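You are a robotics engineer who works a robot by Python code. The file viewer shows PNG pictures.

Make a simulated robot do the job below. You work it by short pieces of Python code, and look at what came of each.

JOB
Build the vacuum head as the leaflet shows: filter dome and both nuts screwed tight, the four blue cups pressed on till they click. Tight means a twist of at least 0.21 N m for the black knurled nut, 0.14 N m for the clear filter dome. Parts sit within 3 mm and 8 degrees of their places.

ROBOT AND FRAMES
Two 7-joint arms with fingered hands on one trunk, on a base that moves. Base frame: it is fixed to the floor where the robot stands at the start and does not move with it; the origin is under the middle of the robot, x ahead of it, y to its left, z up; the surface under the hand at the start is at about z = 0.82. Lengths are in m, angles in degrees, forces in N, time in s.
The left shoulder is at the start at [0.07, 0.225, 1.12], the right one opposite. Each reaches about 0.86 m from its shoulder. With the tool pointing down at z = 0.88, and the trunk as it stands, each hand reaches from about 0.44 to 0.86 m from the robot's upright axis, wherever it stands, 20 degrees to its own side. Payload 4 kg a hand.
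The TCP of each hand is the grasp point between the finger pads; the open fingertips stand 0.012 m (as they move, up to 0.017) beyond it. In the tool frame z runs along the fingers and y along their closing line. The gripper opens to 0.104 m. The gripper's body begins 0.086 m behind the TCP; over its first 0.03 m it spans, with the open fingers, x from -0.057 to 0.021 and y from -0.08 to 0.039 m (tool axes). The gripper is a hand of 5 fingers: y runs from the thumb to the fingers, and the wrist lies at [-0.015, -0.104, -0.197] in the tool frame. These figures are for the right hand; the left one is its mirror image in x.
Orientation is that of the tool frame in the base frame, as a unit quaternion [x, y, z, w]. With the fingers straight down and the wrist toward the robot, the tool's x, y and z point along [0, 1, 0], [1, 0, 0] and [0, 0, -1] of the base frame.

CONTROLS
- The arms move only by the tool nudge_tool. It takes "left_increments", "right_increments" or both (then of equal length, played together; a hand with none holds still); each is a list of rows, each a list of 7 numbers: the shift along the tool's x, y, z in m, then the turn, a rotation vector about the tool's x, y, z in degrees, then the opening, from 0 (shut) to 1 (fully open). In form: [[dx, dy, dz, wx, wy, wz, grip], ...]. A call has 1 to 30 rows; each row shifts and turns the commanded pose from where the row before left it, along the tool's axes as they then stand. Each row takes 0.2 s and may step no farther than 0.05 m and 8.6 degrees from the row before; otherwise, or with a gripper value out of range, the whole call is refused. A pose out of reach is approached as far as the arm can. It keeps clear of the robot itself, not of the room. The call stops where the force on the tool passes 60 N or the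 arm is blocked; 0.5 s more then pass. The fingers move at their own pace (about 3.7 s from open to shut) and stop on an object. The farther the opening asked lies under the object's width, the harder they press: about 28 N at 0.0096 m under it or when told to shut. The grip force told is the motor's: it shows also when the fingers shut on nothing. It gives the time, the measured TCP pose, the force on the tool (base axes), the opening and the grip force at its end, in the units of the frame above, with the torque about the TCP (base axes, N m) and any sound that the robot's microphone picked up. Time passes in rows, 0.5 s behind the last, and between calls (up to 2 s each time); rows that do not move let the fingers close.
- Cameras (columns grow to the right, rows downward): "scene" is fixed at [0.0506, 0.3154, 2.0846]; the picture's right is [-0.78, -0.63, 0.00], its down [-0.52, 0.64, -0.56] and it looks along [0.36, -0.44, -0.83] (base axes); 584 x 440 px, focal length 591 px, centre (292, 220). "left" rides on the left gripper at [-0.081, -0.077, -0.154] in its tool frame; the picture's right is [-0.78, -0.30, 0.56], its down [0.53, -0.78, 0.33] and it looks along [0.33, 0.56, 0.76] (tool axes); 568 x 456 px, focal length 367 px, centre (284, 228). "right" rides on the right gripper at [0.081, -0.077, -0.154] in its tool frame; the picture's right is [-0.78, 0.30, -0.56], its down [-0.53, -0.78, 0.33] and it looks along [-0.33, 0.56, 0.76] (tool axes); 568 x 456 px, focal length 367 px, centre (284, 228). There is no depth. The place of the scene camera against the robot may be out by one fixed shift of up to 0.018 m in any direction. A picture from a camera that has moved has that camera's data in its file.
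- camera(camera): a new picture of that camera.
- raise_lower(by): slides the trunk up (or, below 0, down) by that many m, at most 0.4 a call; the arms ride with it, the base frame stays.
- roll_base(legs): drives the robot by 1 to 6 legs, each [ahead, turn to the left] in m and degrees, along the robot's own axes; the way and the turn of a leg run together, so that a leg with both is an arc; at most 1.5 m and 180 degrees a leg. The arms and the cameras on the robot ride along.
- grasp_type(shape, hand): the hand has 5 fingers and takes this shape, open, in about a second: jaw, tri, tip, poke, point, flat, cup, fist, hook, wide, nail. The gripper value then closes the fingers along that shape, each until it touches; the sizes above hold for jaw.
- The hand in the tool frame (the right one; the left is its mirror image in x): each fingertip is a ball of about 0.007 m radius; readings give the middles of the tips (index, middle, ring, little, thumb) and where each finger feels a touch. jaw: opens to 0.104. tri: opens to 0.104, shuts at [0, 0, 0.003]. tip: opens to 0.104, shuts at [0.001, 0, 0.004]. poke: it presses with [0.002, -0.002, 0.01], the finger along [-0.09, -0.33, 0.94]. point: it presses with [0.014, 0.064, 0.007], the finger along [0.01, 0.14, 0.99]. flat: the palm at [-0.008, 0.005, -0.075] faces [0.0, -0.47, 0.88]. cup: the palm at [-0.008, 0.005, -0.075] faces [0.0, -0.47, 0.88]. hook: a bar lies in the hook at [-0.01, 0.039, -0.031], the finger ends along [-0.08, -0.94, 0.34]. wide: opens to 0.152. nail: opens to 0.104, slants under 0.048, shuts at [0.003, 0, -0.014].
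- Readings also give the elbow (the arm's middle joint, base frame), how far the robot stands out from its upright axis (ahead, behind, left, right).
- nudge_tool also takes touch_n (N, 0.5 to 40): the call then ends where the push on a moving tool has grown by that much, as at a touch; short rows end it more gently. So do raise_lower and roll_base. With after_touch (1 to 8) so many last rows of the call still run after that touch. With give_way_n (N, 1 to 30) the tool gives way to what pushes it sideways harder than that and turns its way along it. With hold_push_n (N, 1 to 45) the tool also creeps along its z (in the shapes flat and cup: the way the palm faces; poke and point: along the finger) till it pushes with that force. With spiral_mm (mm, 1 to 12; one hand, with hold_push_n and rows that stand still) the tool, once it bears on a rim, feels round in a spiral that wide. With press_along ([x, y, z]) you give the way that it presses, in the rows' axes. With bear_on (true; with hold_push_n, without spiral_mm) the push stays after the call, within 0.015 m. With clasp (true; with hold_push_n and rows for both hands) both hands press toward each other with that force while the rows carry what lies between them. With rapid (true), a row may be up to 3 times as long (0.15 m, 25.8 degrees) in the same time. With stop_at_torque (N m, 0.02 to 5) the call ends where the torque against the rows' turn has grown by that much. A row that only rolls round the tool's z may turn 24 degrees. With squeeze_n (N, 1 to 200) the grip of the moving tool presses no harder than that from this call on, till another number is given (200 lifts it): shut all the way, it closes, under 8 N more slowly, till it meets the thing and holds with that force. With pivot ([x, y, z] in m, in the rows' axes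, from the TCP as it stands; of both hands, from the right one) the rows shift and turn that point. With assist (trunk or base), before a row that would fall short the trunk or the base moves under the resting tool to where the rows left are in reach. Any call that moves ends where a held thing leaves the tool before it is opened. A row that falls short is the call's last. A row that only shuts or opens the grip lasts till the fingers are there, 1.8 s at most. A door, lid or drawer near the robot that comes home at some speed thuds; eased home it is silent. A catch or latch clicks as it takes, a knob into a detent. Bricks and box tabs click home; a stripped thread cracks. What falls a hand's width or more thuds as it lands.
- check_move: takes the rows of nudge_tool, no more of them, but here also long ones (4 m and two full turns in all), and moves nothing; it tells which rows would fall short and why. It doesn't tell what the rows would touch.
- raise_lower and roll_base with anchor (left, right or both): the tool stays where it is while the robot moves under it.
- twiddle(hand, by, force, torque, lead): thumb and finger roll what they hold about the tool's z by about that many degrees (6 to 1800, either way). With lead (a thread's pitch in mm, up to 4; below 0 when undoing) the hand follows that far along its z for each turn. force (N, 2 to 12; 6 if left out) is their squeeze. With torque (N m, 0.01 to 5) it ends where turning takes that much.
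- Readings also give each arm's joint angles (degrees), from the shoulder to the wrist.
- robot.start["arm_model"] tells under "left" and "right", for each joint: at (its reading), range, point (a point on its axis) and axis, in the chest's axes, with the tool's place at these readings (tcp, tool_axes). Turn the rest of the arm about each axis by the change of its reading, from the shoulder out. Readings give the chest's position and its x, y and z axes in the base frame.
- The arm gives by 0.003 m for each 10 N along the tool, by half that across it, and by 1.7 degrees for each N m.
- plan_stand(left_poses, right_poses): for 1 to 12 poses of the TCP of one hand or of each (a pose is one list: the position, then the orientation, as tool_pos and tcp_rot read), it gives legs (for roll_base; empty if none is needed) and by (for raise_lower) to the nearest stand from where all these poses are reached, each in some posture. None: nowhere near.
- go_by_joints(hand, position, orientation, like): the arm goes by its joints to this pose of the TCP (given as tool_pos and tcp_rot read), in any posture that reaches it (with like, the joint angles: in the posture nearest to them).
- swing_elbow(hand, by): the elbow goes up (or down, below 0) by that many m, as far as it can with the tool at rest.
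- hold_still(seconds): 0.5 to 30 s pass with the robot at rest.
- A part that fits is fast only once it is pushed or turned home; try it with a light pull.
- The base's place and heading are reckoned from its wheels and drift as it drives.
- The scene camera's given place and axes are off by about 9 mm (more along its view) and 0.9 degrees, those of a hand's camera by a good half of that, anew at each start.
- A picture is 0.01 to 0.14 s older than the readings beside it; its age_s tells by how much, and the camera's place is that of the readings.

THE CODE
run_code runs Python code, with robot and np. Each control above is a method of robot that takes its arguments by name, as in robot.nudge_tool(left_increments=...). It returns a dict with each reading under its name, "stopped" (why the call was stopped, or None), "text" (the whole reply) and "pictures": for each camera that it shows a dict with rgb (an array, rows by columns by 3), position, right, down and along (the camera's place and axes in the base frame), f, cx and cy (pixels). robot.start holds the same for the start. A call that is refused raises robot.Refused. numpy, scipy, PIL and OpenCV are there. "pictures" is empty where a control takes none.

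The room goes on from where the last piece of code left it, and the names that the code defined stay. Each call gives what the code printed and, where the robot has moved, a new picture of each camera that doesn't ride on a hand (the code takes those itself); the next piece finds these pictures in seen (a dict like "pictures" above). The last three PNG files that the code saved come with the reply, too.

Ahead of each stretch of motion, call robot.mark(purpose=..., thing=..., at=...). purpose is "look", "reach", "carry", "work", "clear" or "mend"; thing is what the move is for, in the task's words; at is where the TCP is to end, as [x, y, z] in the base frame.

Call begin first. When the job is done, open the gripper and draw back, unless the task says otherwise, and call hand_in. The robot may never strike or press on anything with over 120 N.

Request:
begin()

```text
The code runs in /workdir/runs/start0.
time_s: 0.0
left_tool_pos: [0.5225, -0.0844, 1.1297]
left_tcp_rot: [0.707, 0.707, 0.0, 0.0]
left_force: [-0.3, 1.2, -0.2]
left_wrist_torque: [0.0, 0.0, 0.0]
left_width: 0.1037
left_grasp_force: 0.0
left_shape: jaw
left_fingertips: [[-0.0056, 0.0583, 0.0025], [0.0109, 0.059, 0.0039], [0.0283, 0.0594, -0.0004], [0.0437, 0.0579, -0.0187], [0.0007, -0.0589, 0.0022]]
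left_joint angles: [111.5, 3.9, -78.5, 84.5, -106.5, 98.6, -102.1]
left_elbow: [0.3779, 0.2293, 1.2459]
right_tool_pos: [0.3938, -0.4093, 1.1687]
right_tcp_rot: [0.707, 0.707, -0.001, 0.0]
right_force: [0.3, -0.2, 0.5]
right_wrist_torque: [-0.01, -0.06, 0.01]
right_width: 0.1036
right_grasp_force: 0.1
right_shape: jaw
right_fingertips: [[0.006, 0.0581, 0.0025], [-0.0102, 0.0591, 0.0037], [-0.027, 0.0583, -0.0001], [-0.0424, 0.0569, -0.018], [0.0002, -0.059, 0.0021]]
right_joint angles: [29.9, 117.2, 0.1, 113.6, 112.6, -73.0, 21.9]
right_elbow: [0.013, -0.5176, 1.2586]
trunk travel left (down, up): [-0.615, 0.325]
robot x, y, heading: [0.0008, -0.0016, -0.0]
stands out: [0.599, 0.27, 0.308, 0.595]
chest position: [-0.0005, 0.0002, 1.1191]
chest axes: [[1.0, 0.0, -0.0002], [0.0, 1.0, 0.0002], [0.0002, -0.0002, 1.0]]
at 0 s; pictures: scene
```

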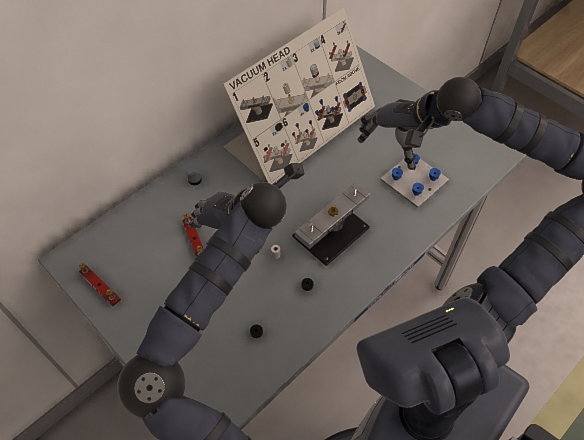

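```python
from PIL import Image
import json
print(robot.start.keys())
def save(p,name,scale=1,crop=None):
    im=Image.fromarray(p['rgb'])
    if crop: im=im.crop(crop)
    if scale!=1: im=im.resize((int(im.width*scale),int(im.height*scale)),Image.LANCZOS)
    im.save(name)
S=robot.camera(camera='scene'); print(S['text'])
L=robot.camera(camera='left');R=robot.camera(camera='right')
ps=S['pictures']['scene'];pl=L['pictures']['left'];pr=R['pictures']['right']
for p in (ps,pl,pr): print({k:v for k,v in p.items() if k!='rgb'})
save(ps,'s.png',5,(210,0,400,190));save(pl,'l.png',2);save(pr,'r.png',2)
print(robot.start['arm_model'])
```

```text
dict_keys(['stopped', 'text', 'time_s', 'left_tool_pos', 'left_tcp_rot', 'left_force', 'left_wrist_torque', 'left_width', 'left_grasp_force', 'left_shape', 'left_fingertips', 'left_joint angles', 'left_elbow', 'right_tool_pos', 'right_tcp_rot', 'right_force', 'right_wrist_torque', 'right_width', 'right_grasp_force', 'right_shape', 'right_fingertips', 'right_joint angles', 'right_elbow', 'trunk travel left (down, up)', 'robot x, y, heading', 'stands out', 'chest position', 'chest axes', 'pictures', 'arm_model'])
taken
{'position': array([0.0506, 0.3154, 2.0846]), 'right': array([-0.7765, -0.6301,  0.    ]), 'down': array([-0.5204,  0.6414, -0.5637]), 'along': array([ 0.3552, -0.4377, -0.826 ]), 'f': 591.1, 'cx': 292.0, 'cy': 220.0, 'age_s': 0.059}
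{'position': array([ 0.4457, -0.1652,  1.2848]), 'right': array([-0.2942, -0.7756, -0.5586]), 'down': array([-0.7777,  0.5341, -0.3318]), 'along': array([ 0.5556,  0.3368, -0.7602]), 'f': 367.4, 'cx': 284.0, 'cy': 228.0, 'age_s': 0.033}
{'position': array([ 0.3175, -0.3282,  1.3222]), 'right': array([ 0.2963, -0.7753,  0.5577]), 'down': array([-0.776 , -0.5359, -0.3327]), 'along': array([ 0.5568, -0.3342, -0.7604]), 'f': 367.4, 'cx': 284.0, 'cy': 228.0, 'age_s': 0.032}
{'left': {'at': [111.52, 3.88, -78.48, 84.53, -106.55, 98.57, -102.13], 'range': [[-66.0, 170.0], [-23.0, 147.0], [-147.0, 147.0], [2.0, 144.0], [-164.0, 164.0], [-115.0, 115.0], [-172.0, 172.0]], 'point': [[0.0698, 0.1552, 0.0], [0.0698, 0.2252, 0.0], [0.1617, 0.2319, 0.0363], [0.3759, 0.228, 0.1251], [0.402, 0.1354, 0.1562], [0.4182, -0.0684, 0.2077], [0.4513, -0.0684, 0.1637]], 'axis': [[0.0, -1.0, 0.0002], [-0.367, 0.0002, 0.9302], [-0.9281, -0.0678, -0.3661], [0.3722, -0.1994, -0.9065], [-0.077, 0.9666, -0.2443], [0.7807, 0.2108, 0.5883], [-0.6018, -0.0003, 0.7987]], 'slides': [False, False, False, False, False, False, False], 'tcp': [0.5227, -0.0834, 0.0104], 'tool_axes': [[-0.0008, 1.0, -0.0002], [1.0, 0.0008, -0.0001], [-0.0001, -0.0002, -1.0]]}, 'right': {'at': [29.95, 117.24, 0.12, 113.56, 112.63, -72.99, 21.89], 'range': [[-66.0, 170.0], [-23.0, 147.0], [-147.0, 147.0], [2.0, 144.0], [-164.0, 164.0], [-115.0, 115.0], [-172.0, 172.0]], 'point': [[0.0698, -0.1548, 0.0001], [0.0698, -0.2248, 0.0001], [0.0472, -0.3128, 0.0394], [0.0117, -0.5181, 0.1411], [0.1022, -0.4991, 0.1822], [0.2887, -0.4239, 0.2455], [0.3218, -0.4239, 0.2016]], 'axis': [[0.0, -1.0, 0.0002], [-0.8664, -0.0001, -0.4993], [-0.2286, -0.889, 0.3968], [-0.4458, 0.4579, 0.7691], [0.8847, 0.3564, 0.3006], [0.2975, -0.9279, 0.2245], [0.6021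, -0.0001, -0.7984]], 'slides': [False, False, False, False, False, False, False], 'tcp': [0.3932, -0.409, 0.0483], 'tool_axes': [[0.0001, 1.0, -0.0001], [1.0, -0.0001, 0.0003], [0.0003, -0.0001, -1.0]]}}
at 0 s; pictures: s.png, l.png, r.png
```

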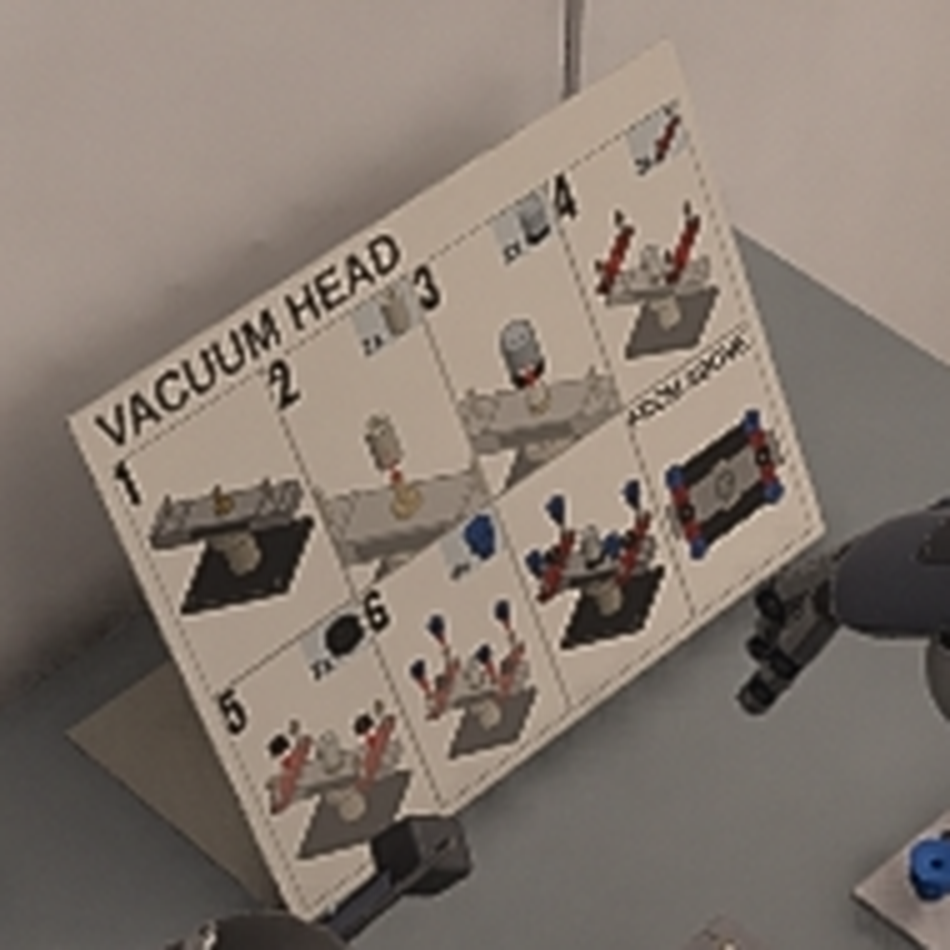

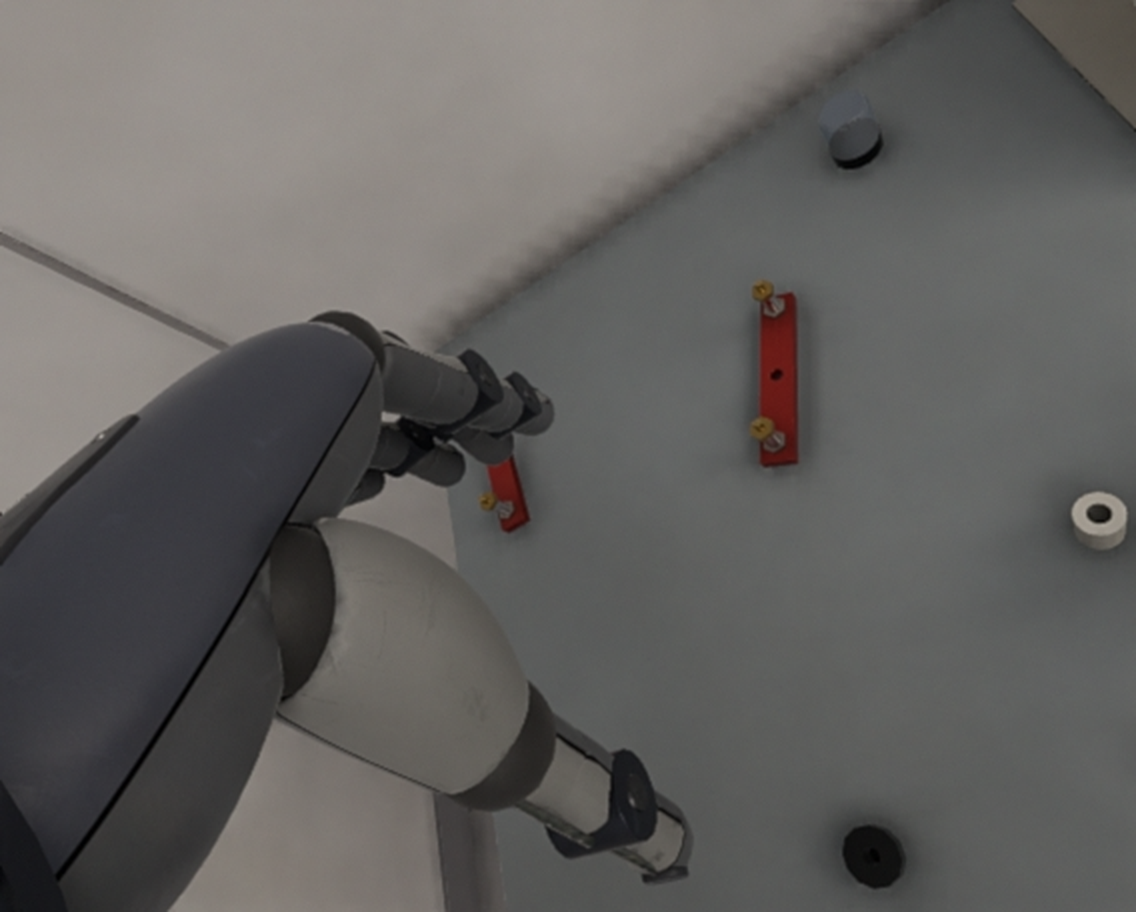

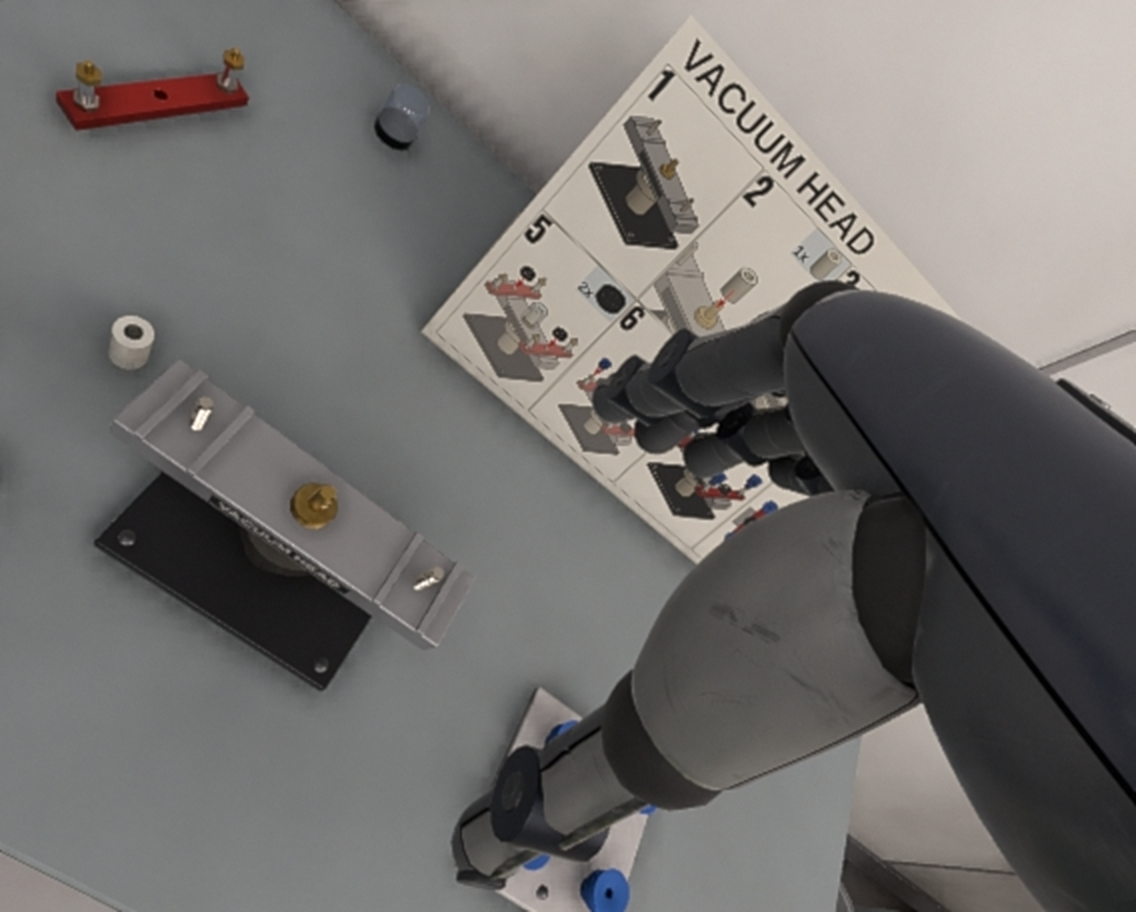

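```python
def grab(c,n=1):
    P=[robot.camera(camera=c)['pictures'][c] for i in range(n)]
    p=dict(P[0]); p['rgb']=np.mean([q['rgb'].astype(float) for q in P],0).round().astype(np.uint8)
    return p
a=grab('scene');b=grab('scene');print(np.abs(a['rgb'].astype(int)-b['rgb']).mean())
ps=grab('scene',6);pl=grab('left',6);pr=grab('right',6)
ps0,pl0,pr0=ps,pl,pr
save(ps,'s.png',5,(230,140,460,350));save(pr,'r.png',5,(200,0,450,290));save(pr,'r2.png',5,(20,140,260,360))
print(robot.hold_still(seconds=0.5)['text'])
```

```text
0.7995304068078041
time_s: 0.5
left_tool_pos: [0.5225, -0.0844, 1.1297]
left_tcp_rot: [0.707, 0.708, 0.0, 0.0]
left_force: [-0.1, -0.6, -0.7]
left_mean force: [-0.2, 0.03, -0.2]
left_wrist_torque: [-0.02, -0.01, 0.01]
left_width: 0.1037
left_grasp_force: 0.1
left_shape: jaw
left_fingertips: [[-0.0056, 0.0583, 0.0025], [0.0109, 0.059, 0.0039], [0.0283, 0.0594, -0.0004], [0.0437, 0.0579, -0.0187], [0.0007, -0.0589, 0.0022]]
left_joint angles: [111.5, 3.9, -78.5, 84.5, -106.5, 98.6, -102.1]
left_elbow: [0.3779, 0.2293, 1.2459]
right_tool_pos: [0.3939, -0.4093, 1.1687]
right_tcp_rot: [0.707, 0.707, -0.001, 0.0]
right_force: [-0.2, 0.4, -0.7]
right_mean force: [-0.09, -0.24, -0.15]
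right_wrist_torque: [0.0, -0.02, 0.0]
right_width: 0.1036
right_grasp_force: 0.0
right_shape: jaw
right_fingertips: [[0.006, 0.0581, 0.0025], [-0.0102, 0.0591, 0.0037], [-0.027, 0.0583, -0.0001], [-0.0424, 0.0569, -0.018], [0.0002, -0.059, 0.0021]]
right_joint angles: [29.9, 117.2, 0.1, 113.6, 112.6, -73.0, 21.9]
right_elbow: [0.013, -0.5176, 1.2586]
trunk travel left (down, up): [-0.615, 0.325]
robot x, y, heading: [0.0008, -0.0016, -0.0]
stands out: [0.599, 0.27, 0.308, 0.595]
chest position: [-0.0005, 0.0002, 1.1191]
chest axes: [[1.0, 0.0, -0.0001], [0.0, 1.0, 0.0002], [0.0001, -0.0002, 1.0]]
at 1 s; pictures: scene, s.png, r.png, r2.png
```

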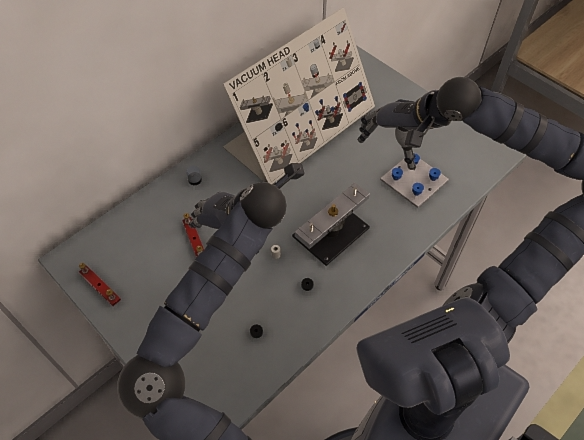

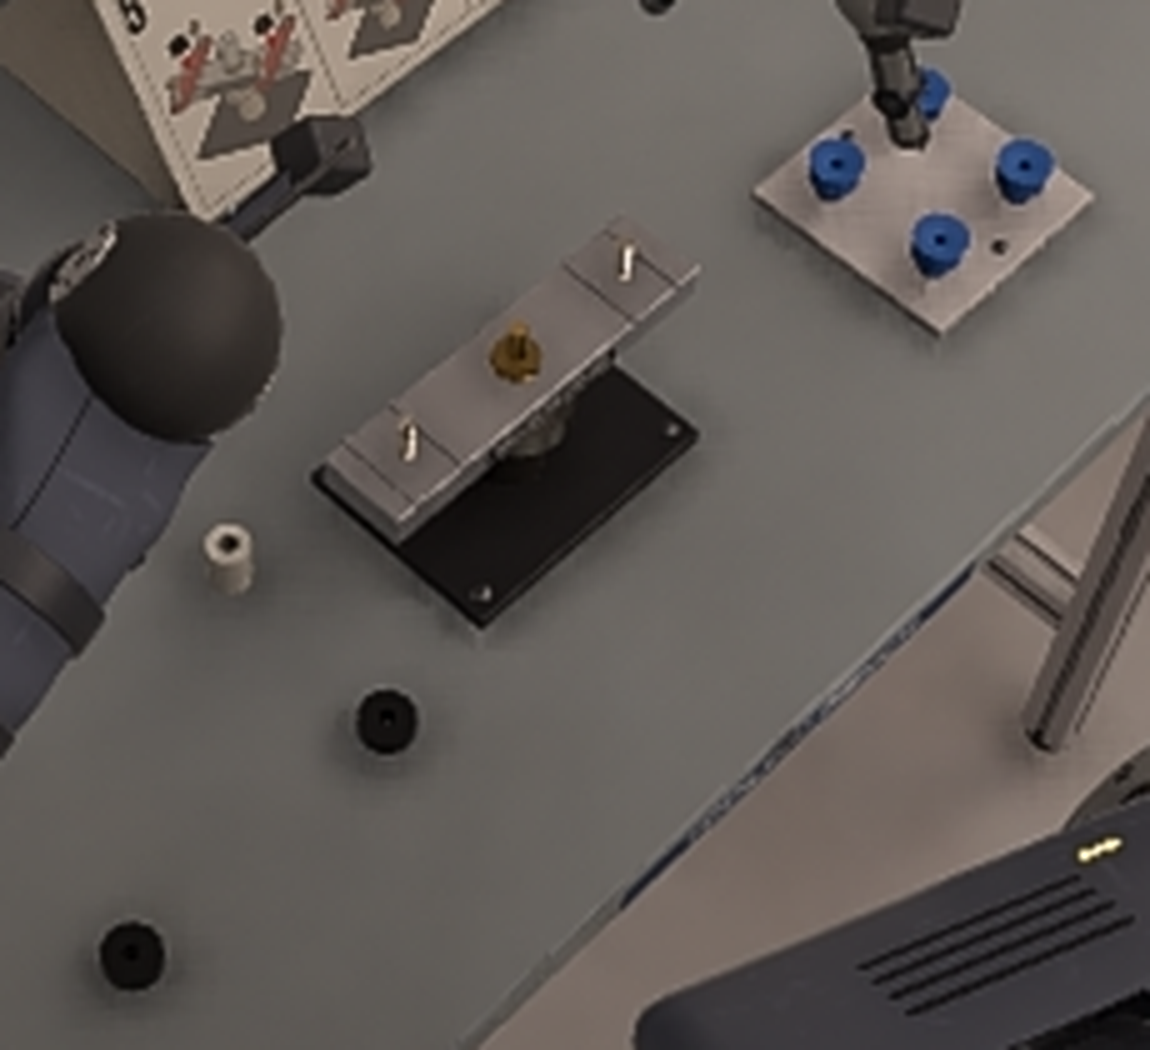

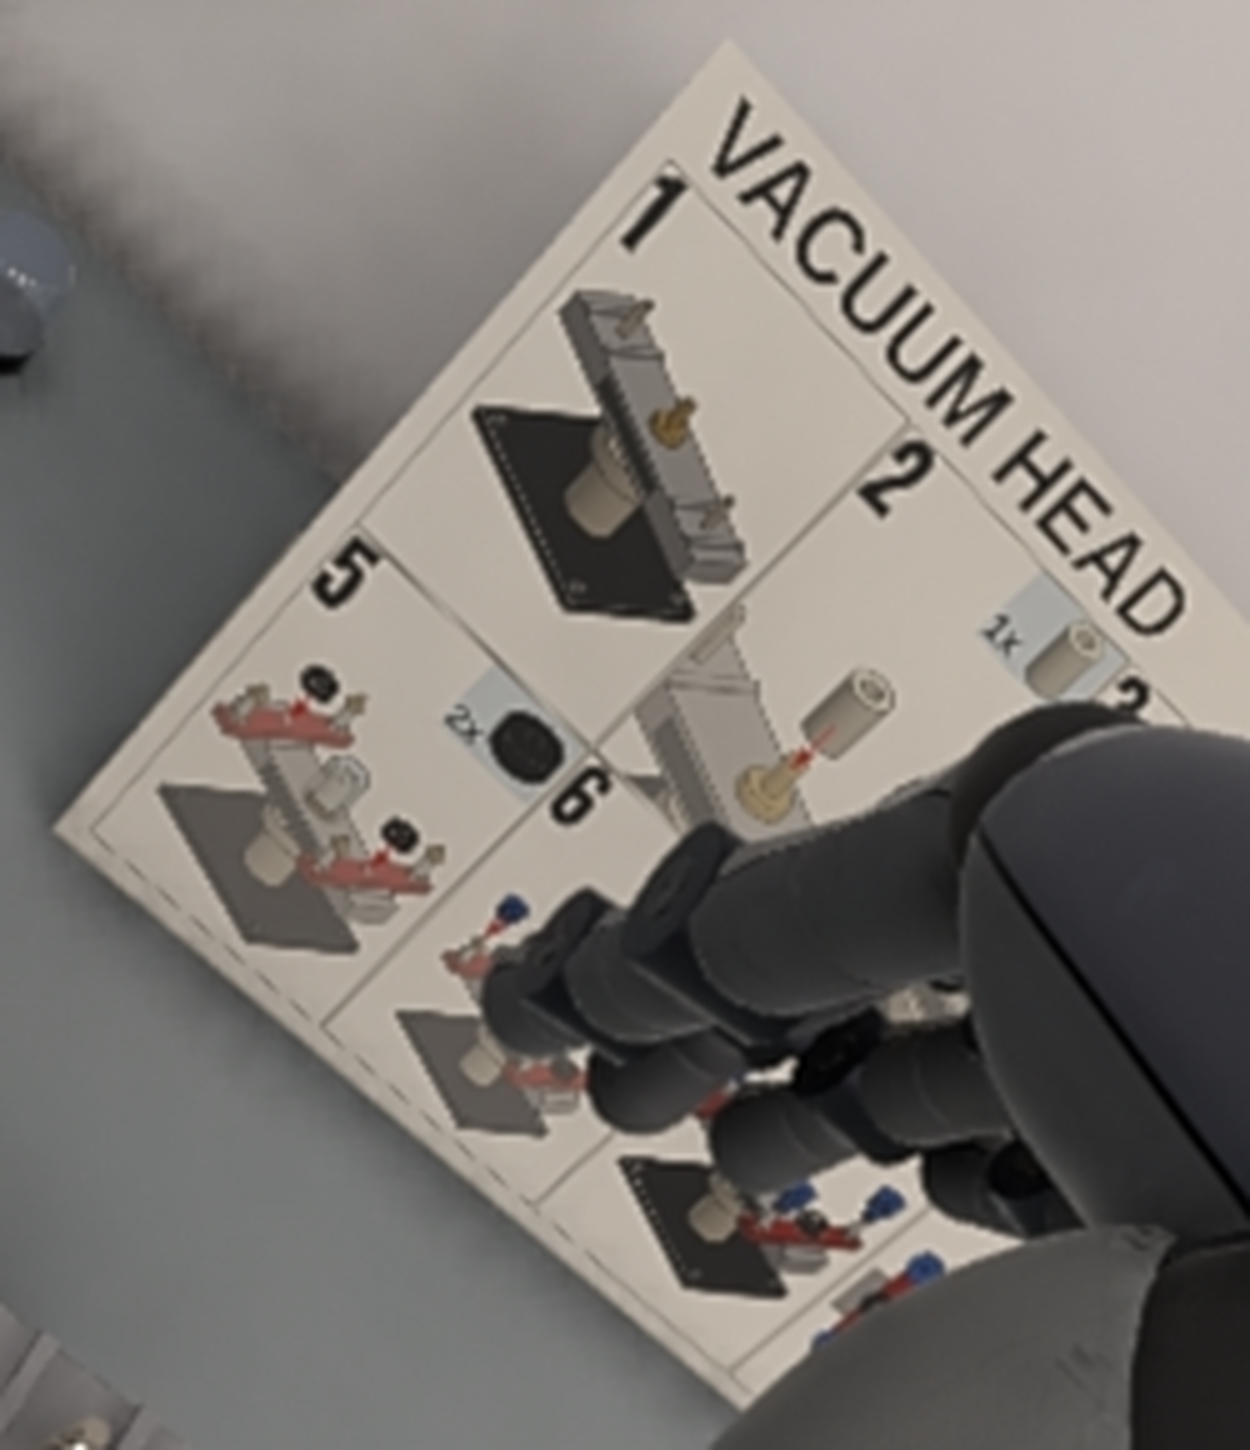

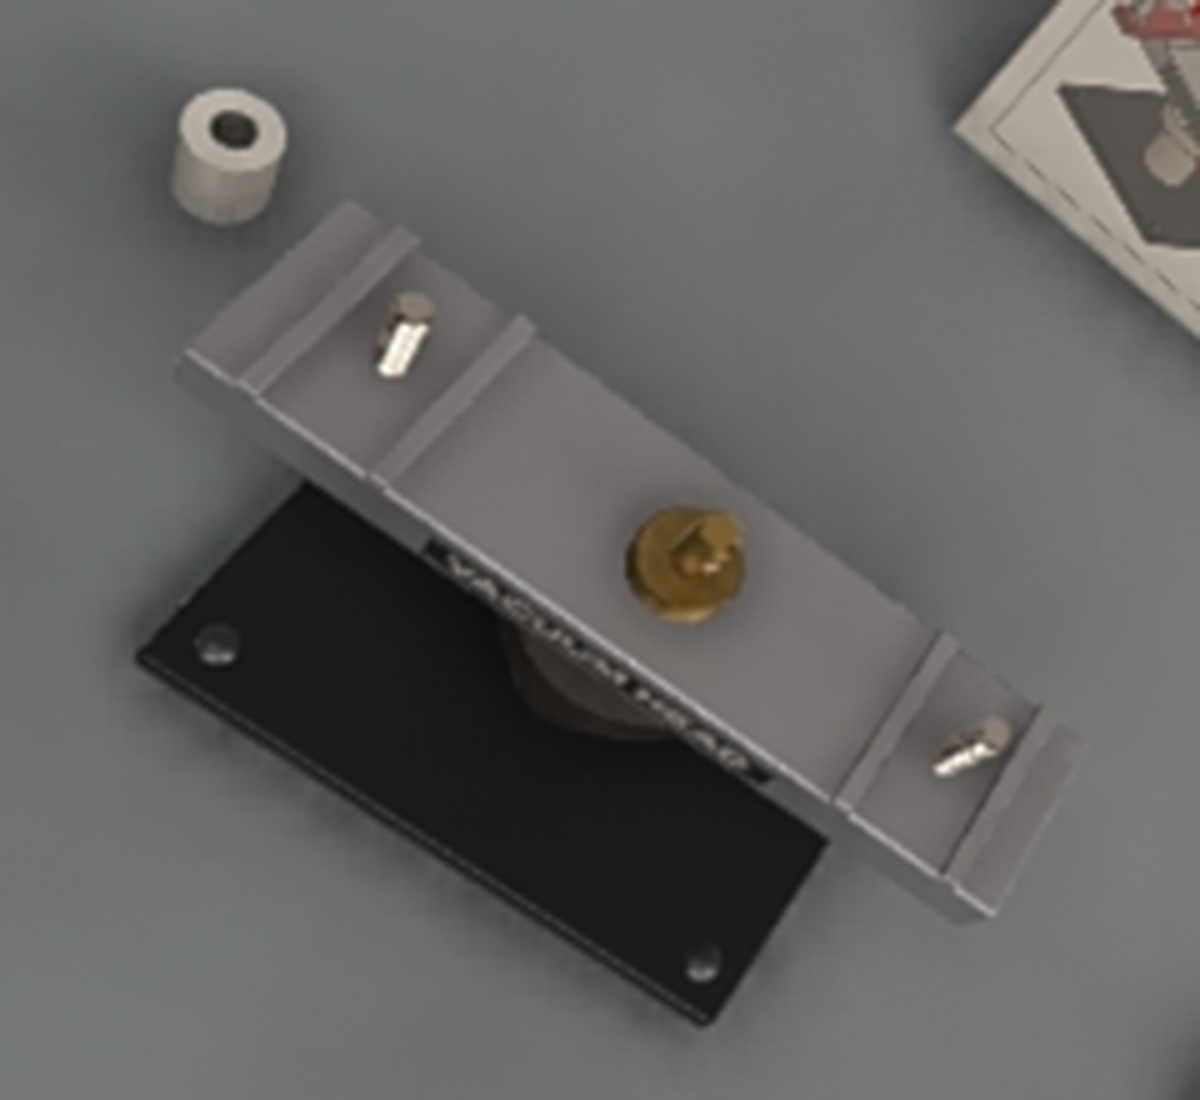

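```python
import cv2
from scipy.spatial.transform import Rotation as Rot
np.set_printoptions(precision=4,suppress=True,linewidth=150)
def ray(p,u,v):
    d=np.array(p['along'])+(u-p['cx'])/p['f']*np.array(p['right'])+(v-p['cy'])/p['f']*np.array(p['down'])
    return np.array(p['position']),d/np.linalg.norm(d)
def onz(p,u,v,z):
    o,d=ray(p,u,v); return o+d*(z-o[2])/d[2]
def proj(p,X):
    d=np.array(X)-np.array(p['position']); z=d@np.array(p['along'])
    return np.stack([p['cx']+p['f']*(d@np.array(p['right']))/z,p['cy']+p['f']*(d@np.array(p['down']))/z],-1)
def tri(obs):
    A=np.zeros((3,3));b=np.zeros(3)
    for p,u,v in obs:
        o,d=ray(p,u,v);M=np.eye(3)-np.outer(d,d);A+=M;b+=M@o
    X=np.linalg.solve(A,b)
    return X,[ (proj(p,X)-[u,v]).round(1) for p,u,v in obs]
from PIL import ImageDraw
def zoom(p,c,h,s=10,gain=1.0,grid=True,gamma=1.0):
    x0=int(round(c[0]-h));y0=int(round(c[1]-h))
    a=(255*(np.clip(p['rgb']*gain,0,255)/255.)**gamma).astype(np.uint8)
    im=Image.fromarray(a).crop((x0,y0,x0+2*h,y0+2*h)).resize((2*h*s,2*h*s),Image.BICUBIC)
    d=ImageDraw.Draw(im)
    st=10 if h<50 else 20
    if grid:
        for x in range((x0//st+1)*st,x0+2*h,st):
            d.line([((x-x0)*s,0),((x-x0)*s,8)],fill=(255,255,0));d.text(((x-x0)*s+2,8),str(x),fill=(255,255,0))
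        for y in range((y0//st+1)*st,y0+2*h,st):
            d.line([(0,(y-y0)*s),(8,(y-y0)*s)],fill=(255,255,0));d.text((10,(y-y0)*s-5),str(y),fill=(255,255,0))
            for x in range((x0//st+1)*st,x0+2*h,st):
                d.ellipse([(x-x0)*s-1,(y-y0)*s-1,(x-x0)*s+1,(y-y0)*s+1],fill=(0,255,255))
    im.info['o']=(x0,y0,s)
    return im
def sheet(ims,name,n=3):
    w=max(i.width for i in ims);h=max(i.height for i in ims)
    o=Image.new('RGB',(w*min(n,len(ims)),h*((len(ims)+n-1)//n)))
    for k,i in enumerate(ims): o.paste(i,((k%n)*w,(k//n)*h))
    o.save(name)
src=np.float32([[210+68/5,417/5],[210+667/5,40/5],[210+827/5,533/5],[210+295/5,920/5]])-0.5
H=cv2.getPerspectiveTransform(src,np.float32([[0,0],[1200,0],[1200,850],[0,850]]))
Image.fromarray(cv2.warpPerspective(ps['rgb'],H,(1200,850),flags=cv2.INTER_CUBIC)).save('leaf.png')
sheet([zoom(pl,(548,260),20),zoom(pl,(425,65),20,gain=1.5),zoom(pl,(436,428),20,gain=2.5),zoom(pl,(386,152),20),zoom(pl,(388,187),20),zoom(pl,(386,220),20)],'l.png')
sheet([zoom(pr,(66,170),20),zoom(pr,(201,58),20,gain=1.5),zoom(pr,(302,438),20),zoom(pr,(115,38),20),zoom(pr,(80,47),20),zoom(pr,(44,45),20)],'r.png')
```

```text
at 1 s; pictures: leaf.png, l.png, r.png
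```

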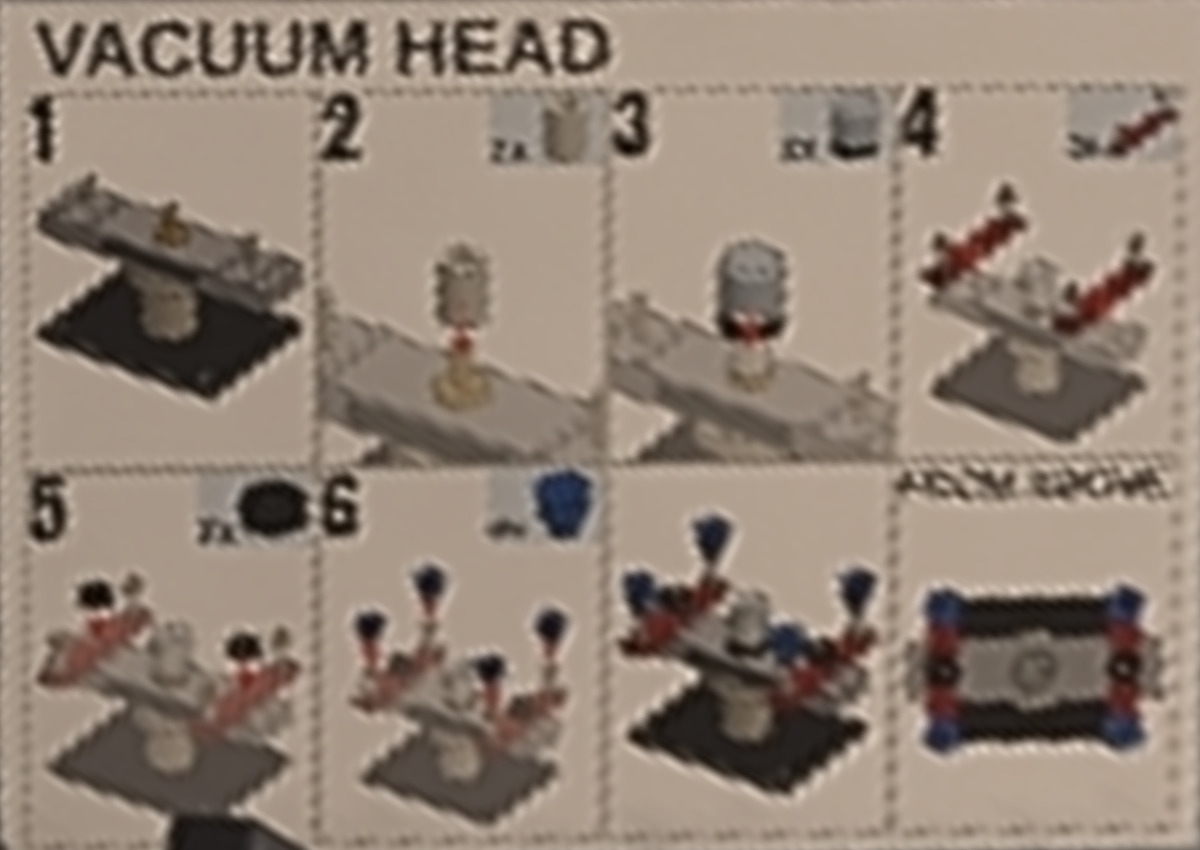

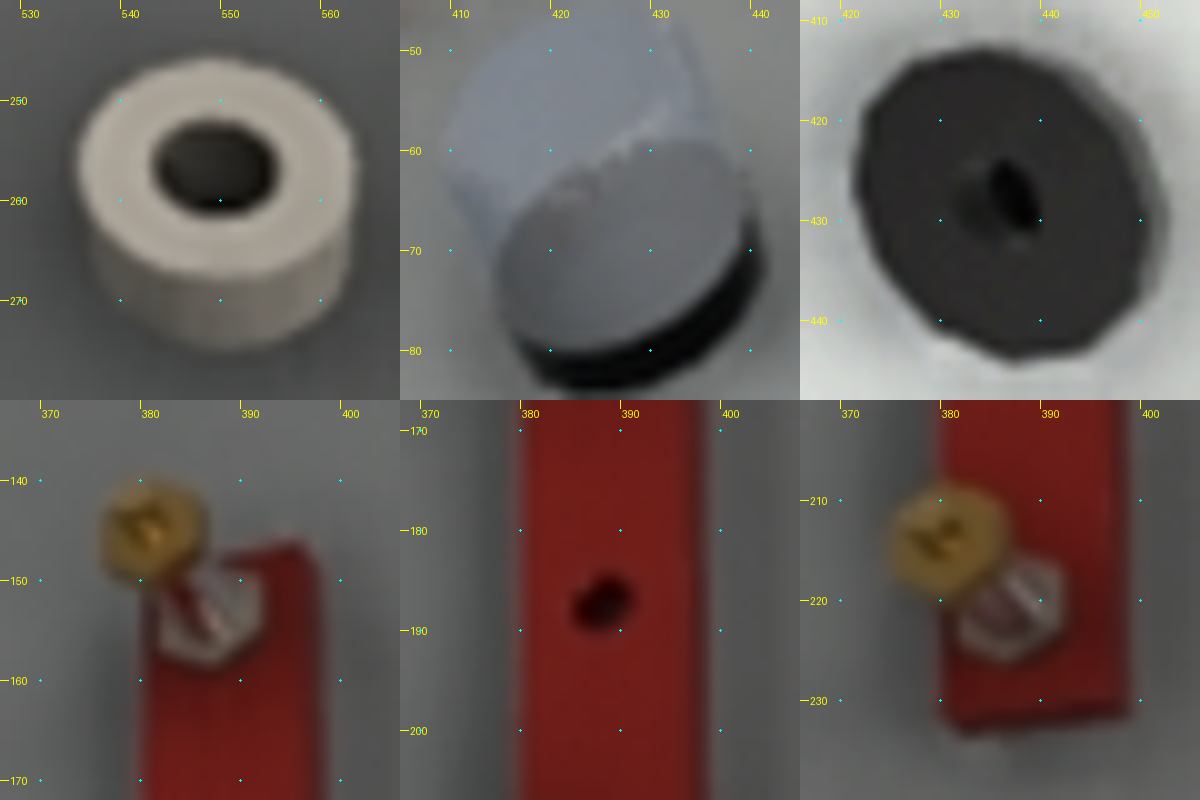

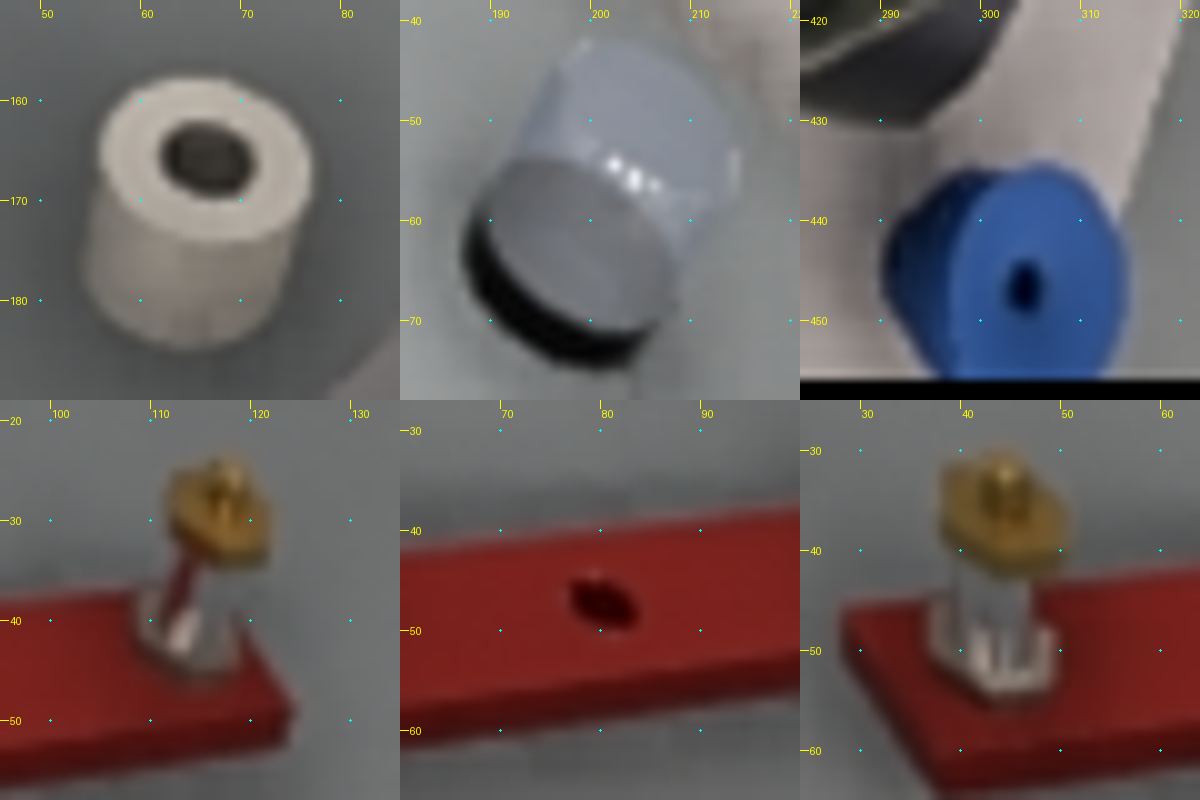

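```python
sheet([zoom(ps,(280,250),20),zoom(ps,(195,185),20,gain=1.5),zoom(ps,(100,284),25,8,gain=1.5),zoom(ps,(322,220),20),zoom(ps,(350,200),20),zoom(ps,(415,175),25,8),zoom(ps,(192,228),20),zoom(ps,(307,284),20,gain=2),zoom(ps,(256,331),20,gain=2)],'s.png')
sheet([zoom(pr,(101,207),20),zoom(pr,(157,252),20,gain=1.5),zoom(pr,(214,290),20),zoom(pl,(252,250),20),zoom(pl,(425,60),25,8,gain=1.5)],'r.png')
```

```text
at 1 s; pictures: s.png, r.png
```

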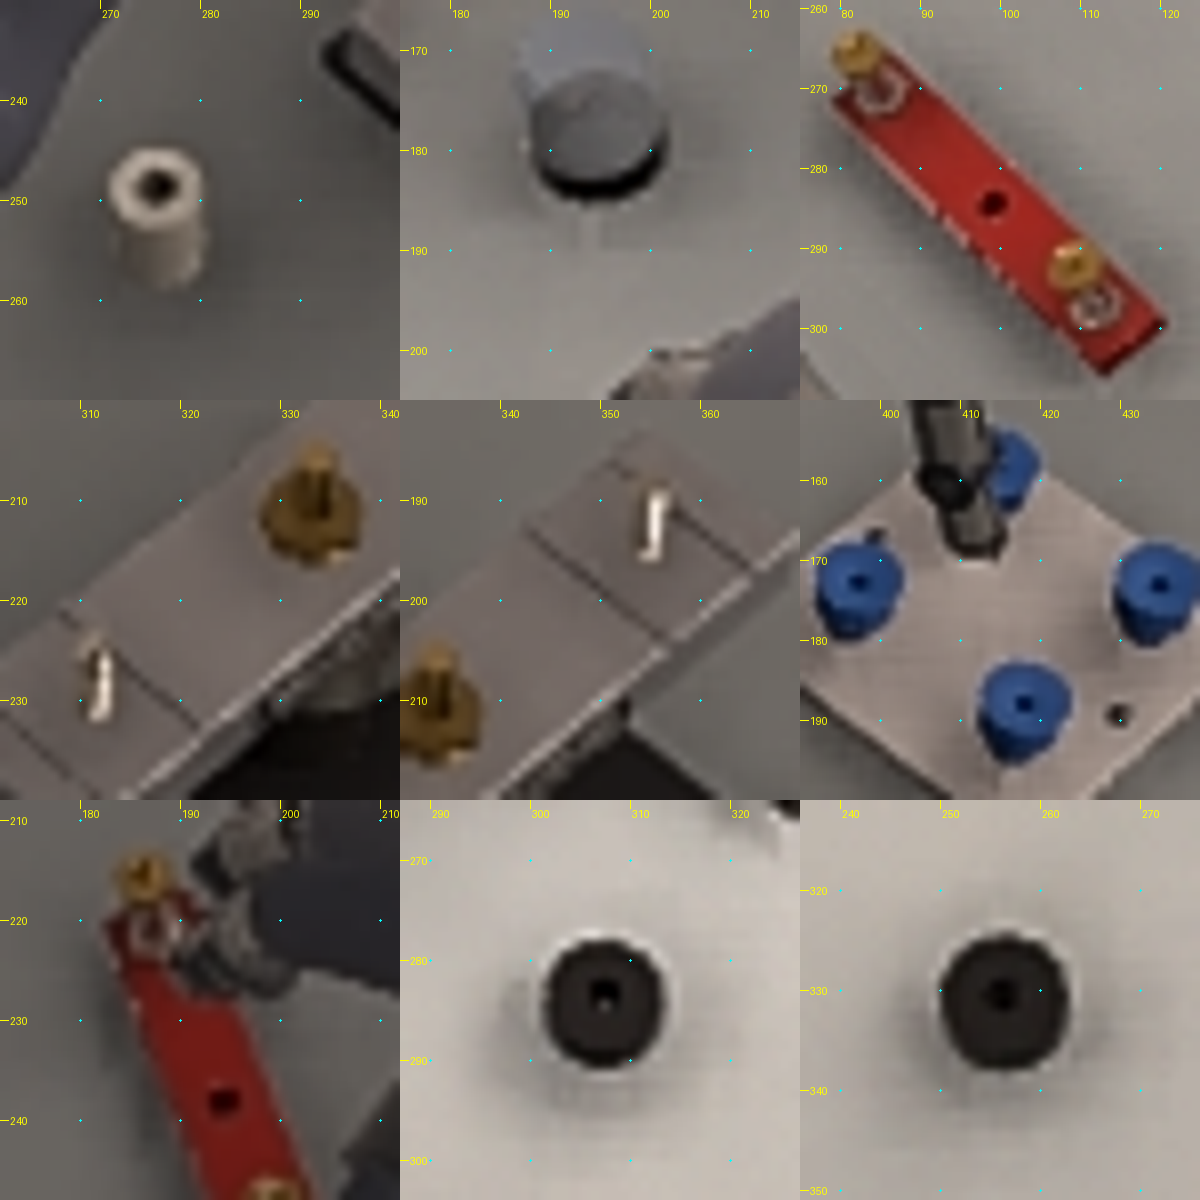

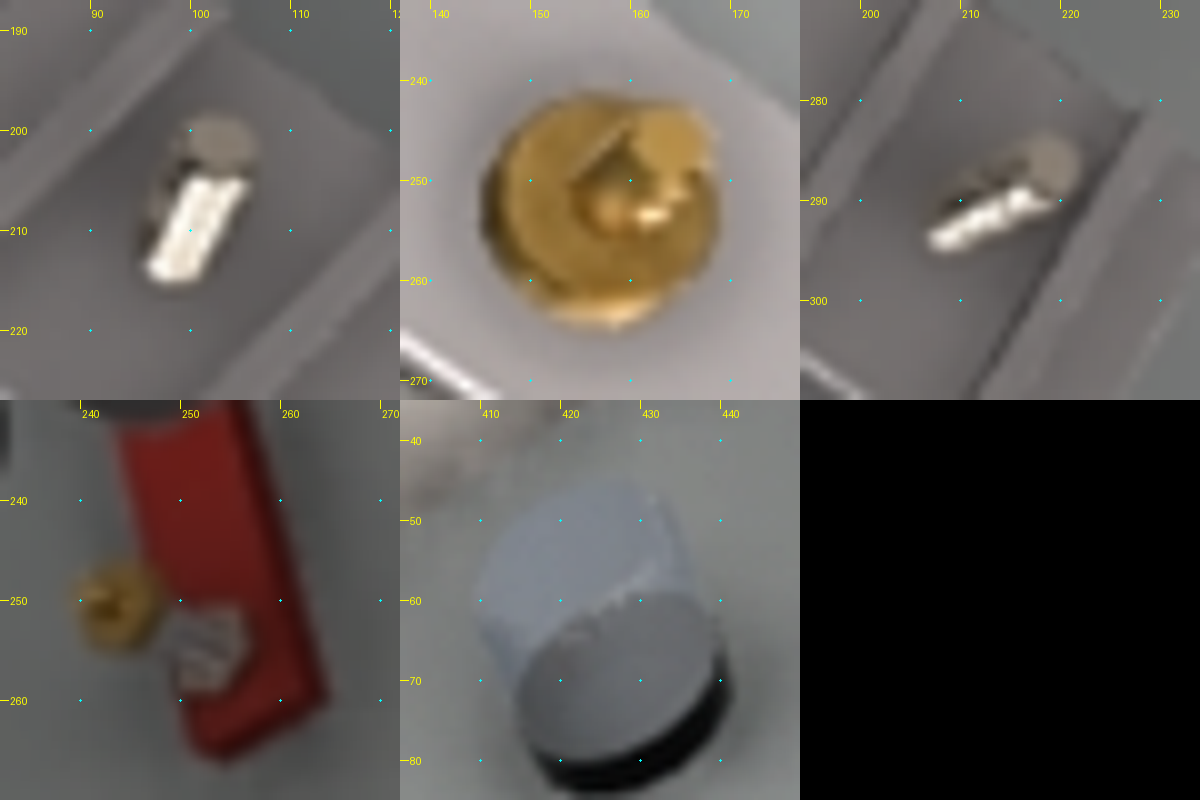

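```python
from scipy.optimize import least_squares
PICS={'s0':('scene',ps0),'l0':('left',pl0),'r0':('right',pr0)}
OBS=[]
def ob(pic,name,u,v,s=0.5): OBS.append((pic,name,u,v,s))
for a in [('l0','filt',549.6,256.8),('r0','filt',66.7,165.8),('s0','filt',275.6,248.7),
 ('l0','A_hole',388.3,187.2),('r0','A_hole',80.3,47.3),('s0','A_hole',194.4,238.1),
 ('l0','A_far',381.2,145.0),('r0','A_far',117,28.8),('s0','A_far',186.3,215.6),
 ('l0','A_near',380.8,213.9),('r0','A_near',44.4,35.6),
 ('l0','dome_ring',426.9,69.4),('r0','dome_ring',198.9,62.5),('s0','dome_ring',194.6,177.6),
 ('l0','dome_top',422,55.5,1),('r0','dome_top',205.8,50.2,1),
 ('l0','nut2',436,428.3),('s0','nut2',256.3,330.3),('s0','nut1',307.4,283.3),
 ('l0','B_near',243.5,250.8),('s0','B_near',109.3,291.8),('s0','B_far',82,265.3),('s0','B_hole',99,284.3),
 ('r0','studL',103,201.7),('s0','studL',311.8,224.3),('r0','studR',218.7,286.6),('s0','studR',355.7,188.3),('r0','spig',164,246),('s0','spig',333.8,205.8),
 ('r0','boss',158,251.3),('s0','boss',333.1,211),
 ('r0','studLb',98.5,212,1),('s0','studLb',311.6,230.7,1),('r0','studRb',209.5,292,1),('s0','studRb',354.6,194.8,1),
 ('r0','cup_nr',304.8,446.6,1),('s0','cup_nr',435,172.8),('s0','cup_nl',418.1,187.8),('s0','cup_fl',397.4,172.5),('s0','cup_fr',414.5,158.3)]: ob(*a)
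ZPRI={'nut1':(0.832,0.002),'nut2':(0.832,0.004),'A_hole':(0.828,0.004),'B_hole':(0.828,.004)}
SAMEZ=[('nut1','nut2'),('A_far','A_near'),('A_far','B_near'),('A_far','B_far'),('A_hole','B_hole'),('studL','studR'),('studLb','studRb'),('cup_nr','cup_nl'),('cup_nr','cup_fl'),('cup_nr','cup_fr')]
SAMEXY=[('studL','studLb'),('studR','studRb'),('spig','boss'),('dome_ring','dome_top')]
MID=[('spig','studL','studR'),('A_hole','A_far','A_near'),('B_hole','B_far','B_near')]
XYPRI={}
TOOLOBS=[]
CAL={'scene':np.zeros(6),'left':np.zeros(6),'right':np.zeros(6)}
def corr(p,c,cal=None):
    e=(cal or CAL)[c]
    M=np.array([p['right'],p['down'],p['along']]).T
    U,_,Vt=np.linalg.svd(M);M=U@Vt
    M2=M@Rot.from_rotvec(e[3:]).as_matrix()
    q=dict(p);q['position']=np.array(p['position'])+M@e[:3];q['right'],q['down'],q['along']=M2.T
    return q
PT={}
def solve(verbose=True):
    names=sorted({o[1] for o in OBS})
    x0=[*CAL['scene'],*CAL['left'],*CAL['right']]
    for n in names:
        if n not in PT:
            o=[o for o in OBS if o[1]==n][0];PT[n]=onz(PICS[o[0]][1],o[2],o[3],0.85)
        x0+=list(PT[n])
    def un(x): return {'scene':x[:6],'left':x[6:12],'right':x[12:18]},{n:x[18+3*i:21+3*i] for i,n in enumerate(names)}
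    def f(x):
        cal,P=un(x);C={k:corr(p,c,cal) for k,(c,p) in PICS.items()}
        r=[]
        for pic,n,u,v,s in OBS: r+=list((proj(C[pic],P[n])-[u,v])/s)
        for pic,X,u,v,s in TOOLOBS: r+=list((proj(C[pic],X)-[u,v])/s)
        r+=list(cal['scene']/[.008,.008,.012,.01,.01,.01])
        for c in('left','right'): r+=list(cal[c]/[.003,.003,.004,.006,.006,.006])
        for n,(z,s) in ZPRI.items(): r.append((P[n][2]-z)/s)
        for n,(z,s) in XYPRI.items(): r+=list((P[n][:2]-z)/s)
        for a,b in SAMEZ: r.append((P[a][2]-P[b][2])/.0002)
        for a,b in SAMEXY: r+=list((P[a]-P[b])[:2]/.0001)
        for m,a,b in MID: r+=list((P[m]-(P[a]+P[b])/2)[:2]/.0002)
        return np.array(r)
    res=least_squares(f,np.array(x0),x_scale=0.01,loss='soft_l1',f_scale=2)
    cal,P=un(res.x);CAL.update(cal);PT.update(P)
    sd=np.sqrt(np.diag(np.linalg.pinv(res.jac.T@res.jac)));sc,sP=un(sd)
    if verbose:
        for c in cal: print(c,cal[c][:3]*1000,np.degrees(cal[c][3:]),sc[c][:3]*1000)
        for n in names: print(n,P[n],(sP[n]*1000).round(1))
        for i,o in enumerate(OBS):
            e=res.fun[2*i:2*i+2]
            if np.abs(e).max()>2: print('res',o,e*o[4])
solve()
```

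```text
scene [-1.5318  4.2429 -7.009 ] [-0.397  -0.0869 -0.4333] [6.1738 6.5668 7.7624]
left [-0.8285 -1.1367 -0.181 ] [ 0.0602 -0.0174  0.0063] [2.639  2.5285 2.5018]
right [-0.9674  1.8011  2.8895] [-0.0678  0.0552  0.0128] [2.584  2.6513 2.8566]
A_far [ 0.7832 -0.1598  0.858 ] [4.  3.3 2.2]
A_hole [ 0.7369 -0.1356  0.828 ] [3.8 3.2 2.2]
A_near [ 0.6905 -0.1115  0.858 ] [3.6 3.2 2.2]
B_far [0.8727 0.1004 0.858 ] [5.  4.1 2.2]
B_hole [0.8207 0.103  0.828 ] [4.5 3.9 2.2]
B_near [0.7686 0.1056 0.858 ] [4.2 3.9 2.2]
boss [ 0.4851 -0.3726  0.9161] [3.2 2.8 3.7]
cup_fl [ 0.449  -0.6094  0.864 ] [ 6.2 13.  16.8]
cup_fr [ 0.4407 -0.6793  0.864 ] [ 6.1 14.  16.8]
cup_nl [ 0.3793 -0.6014  0.864 ] [ 5.4 12.8 16.8]
cup_nr [ 0.3719 -0.672   0.864 ] [ 4.7 13.4 16.8]
dome_ring [ 0.8728 -0.2729  0.8285] [4.9 3.5 3.4]
dome_top [ 0.8728 -0.2729  0.859 ] [4.9 3.5 3.4]
filt [ 0.5507 -0.2322  0.8485] [3.3 2.9 2.9]
nut1 [ 0.4366 -0.2147  0.8325] [3.3 3.4 1.6]
nut2 [ 0.4511 -0.0466  0.8325] [3.2 3.1 1.6]
spig [ 0.4851 -0.3726  0.9374] [3.2 2.8 3.6]
studL [ 0.4935 -0.2974  0.9367] [3.2 2.7 3.4]
studLb [ 0.4935 -0.2974  0.9091] [3.2 2.7 3.9]
studR [ 0.4765 -0.448   0.9367] [3.2 3.1 3.5]
studRb [ 0.4765 -0.448   0.9091] [3.2 3.1 3.9]
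at 1 s; pictures: none, as the robot has not moved
```

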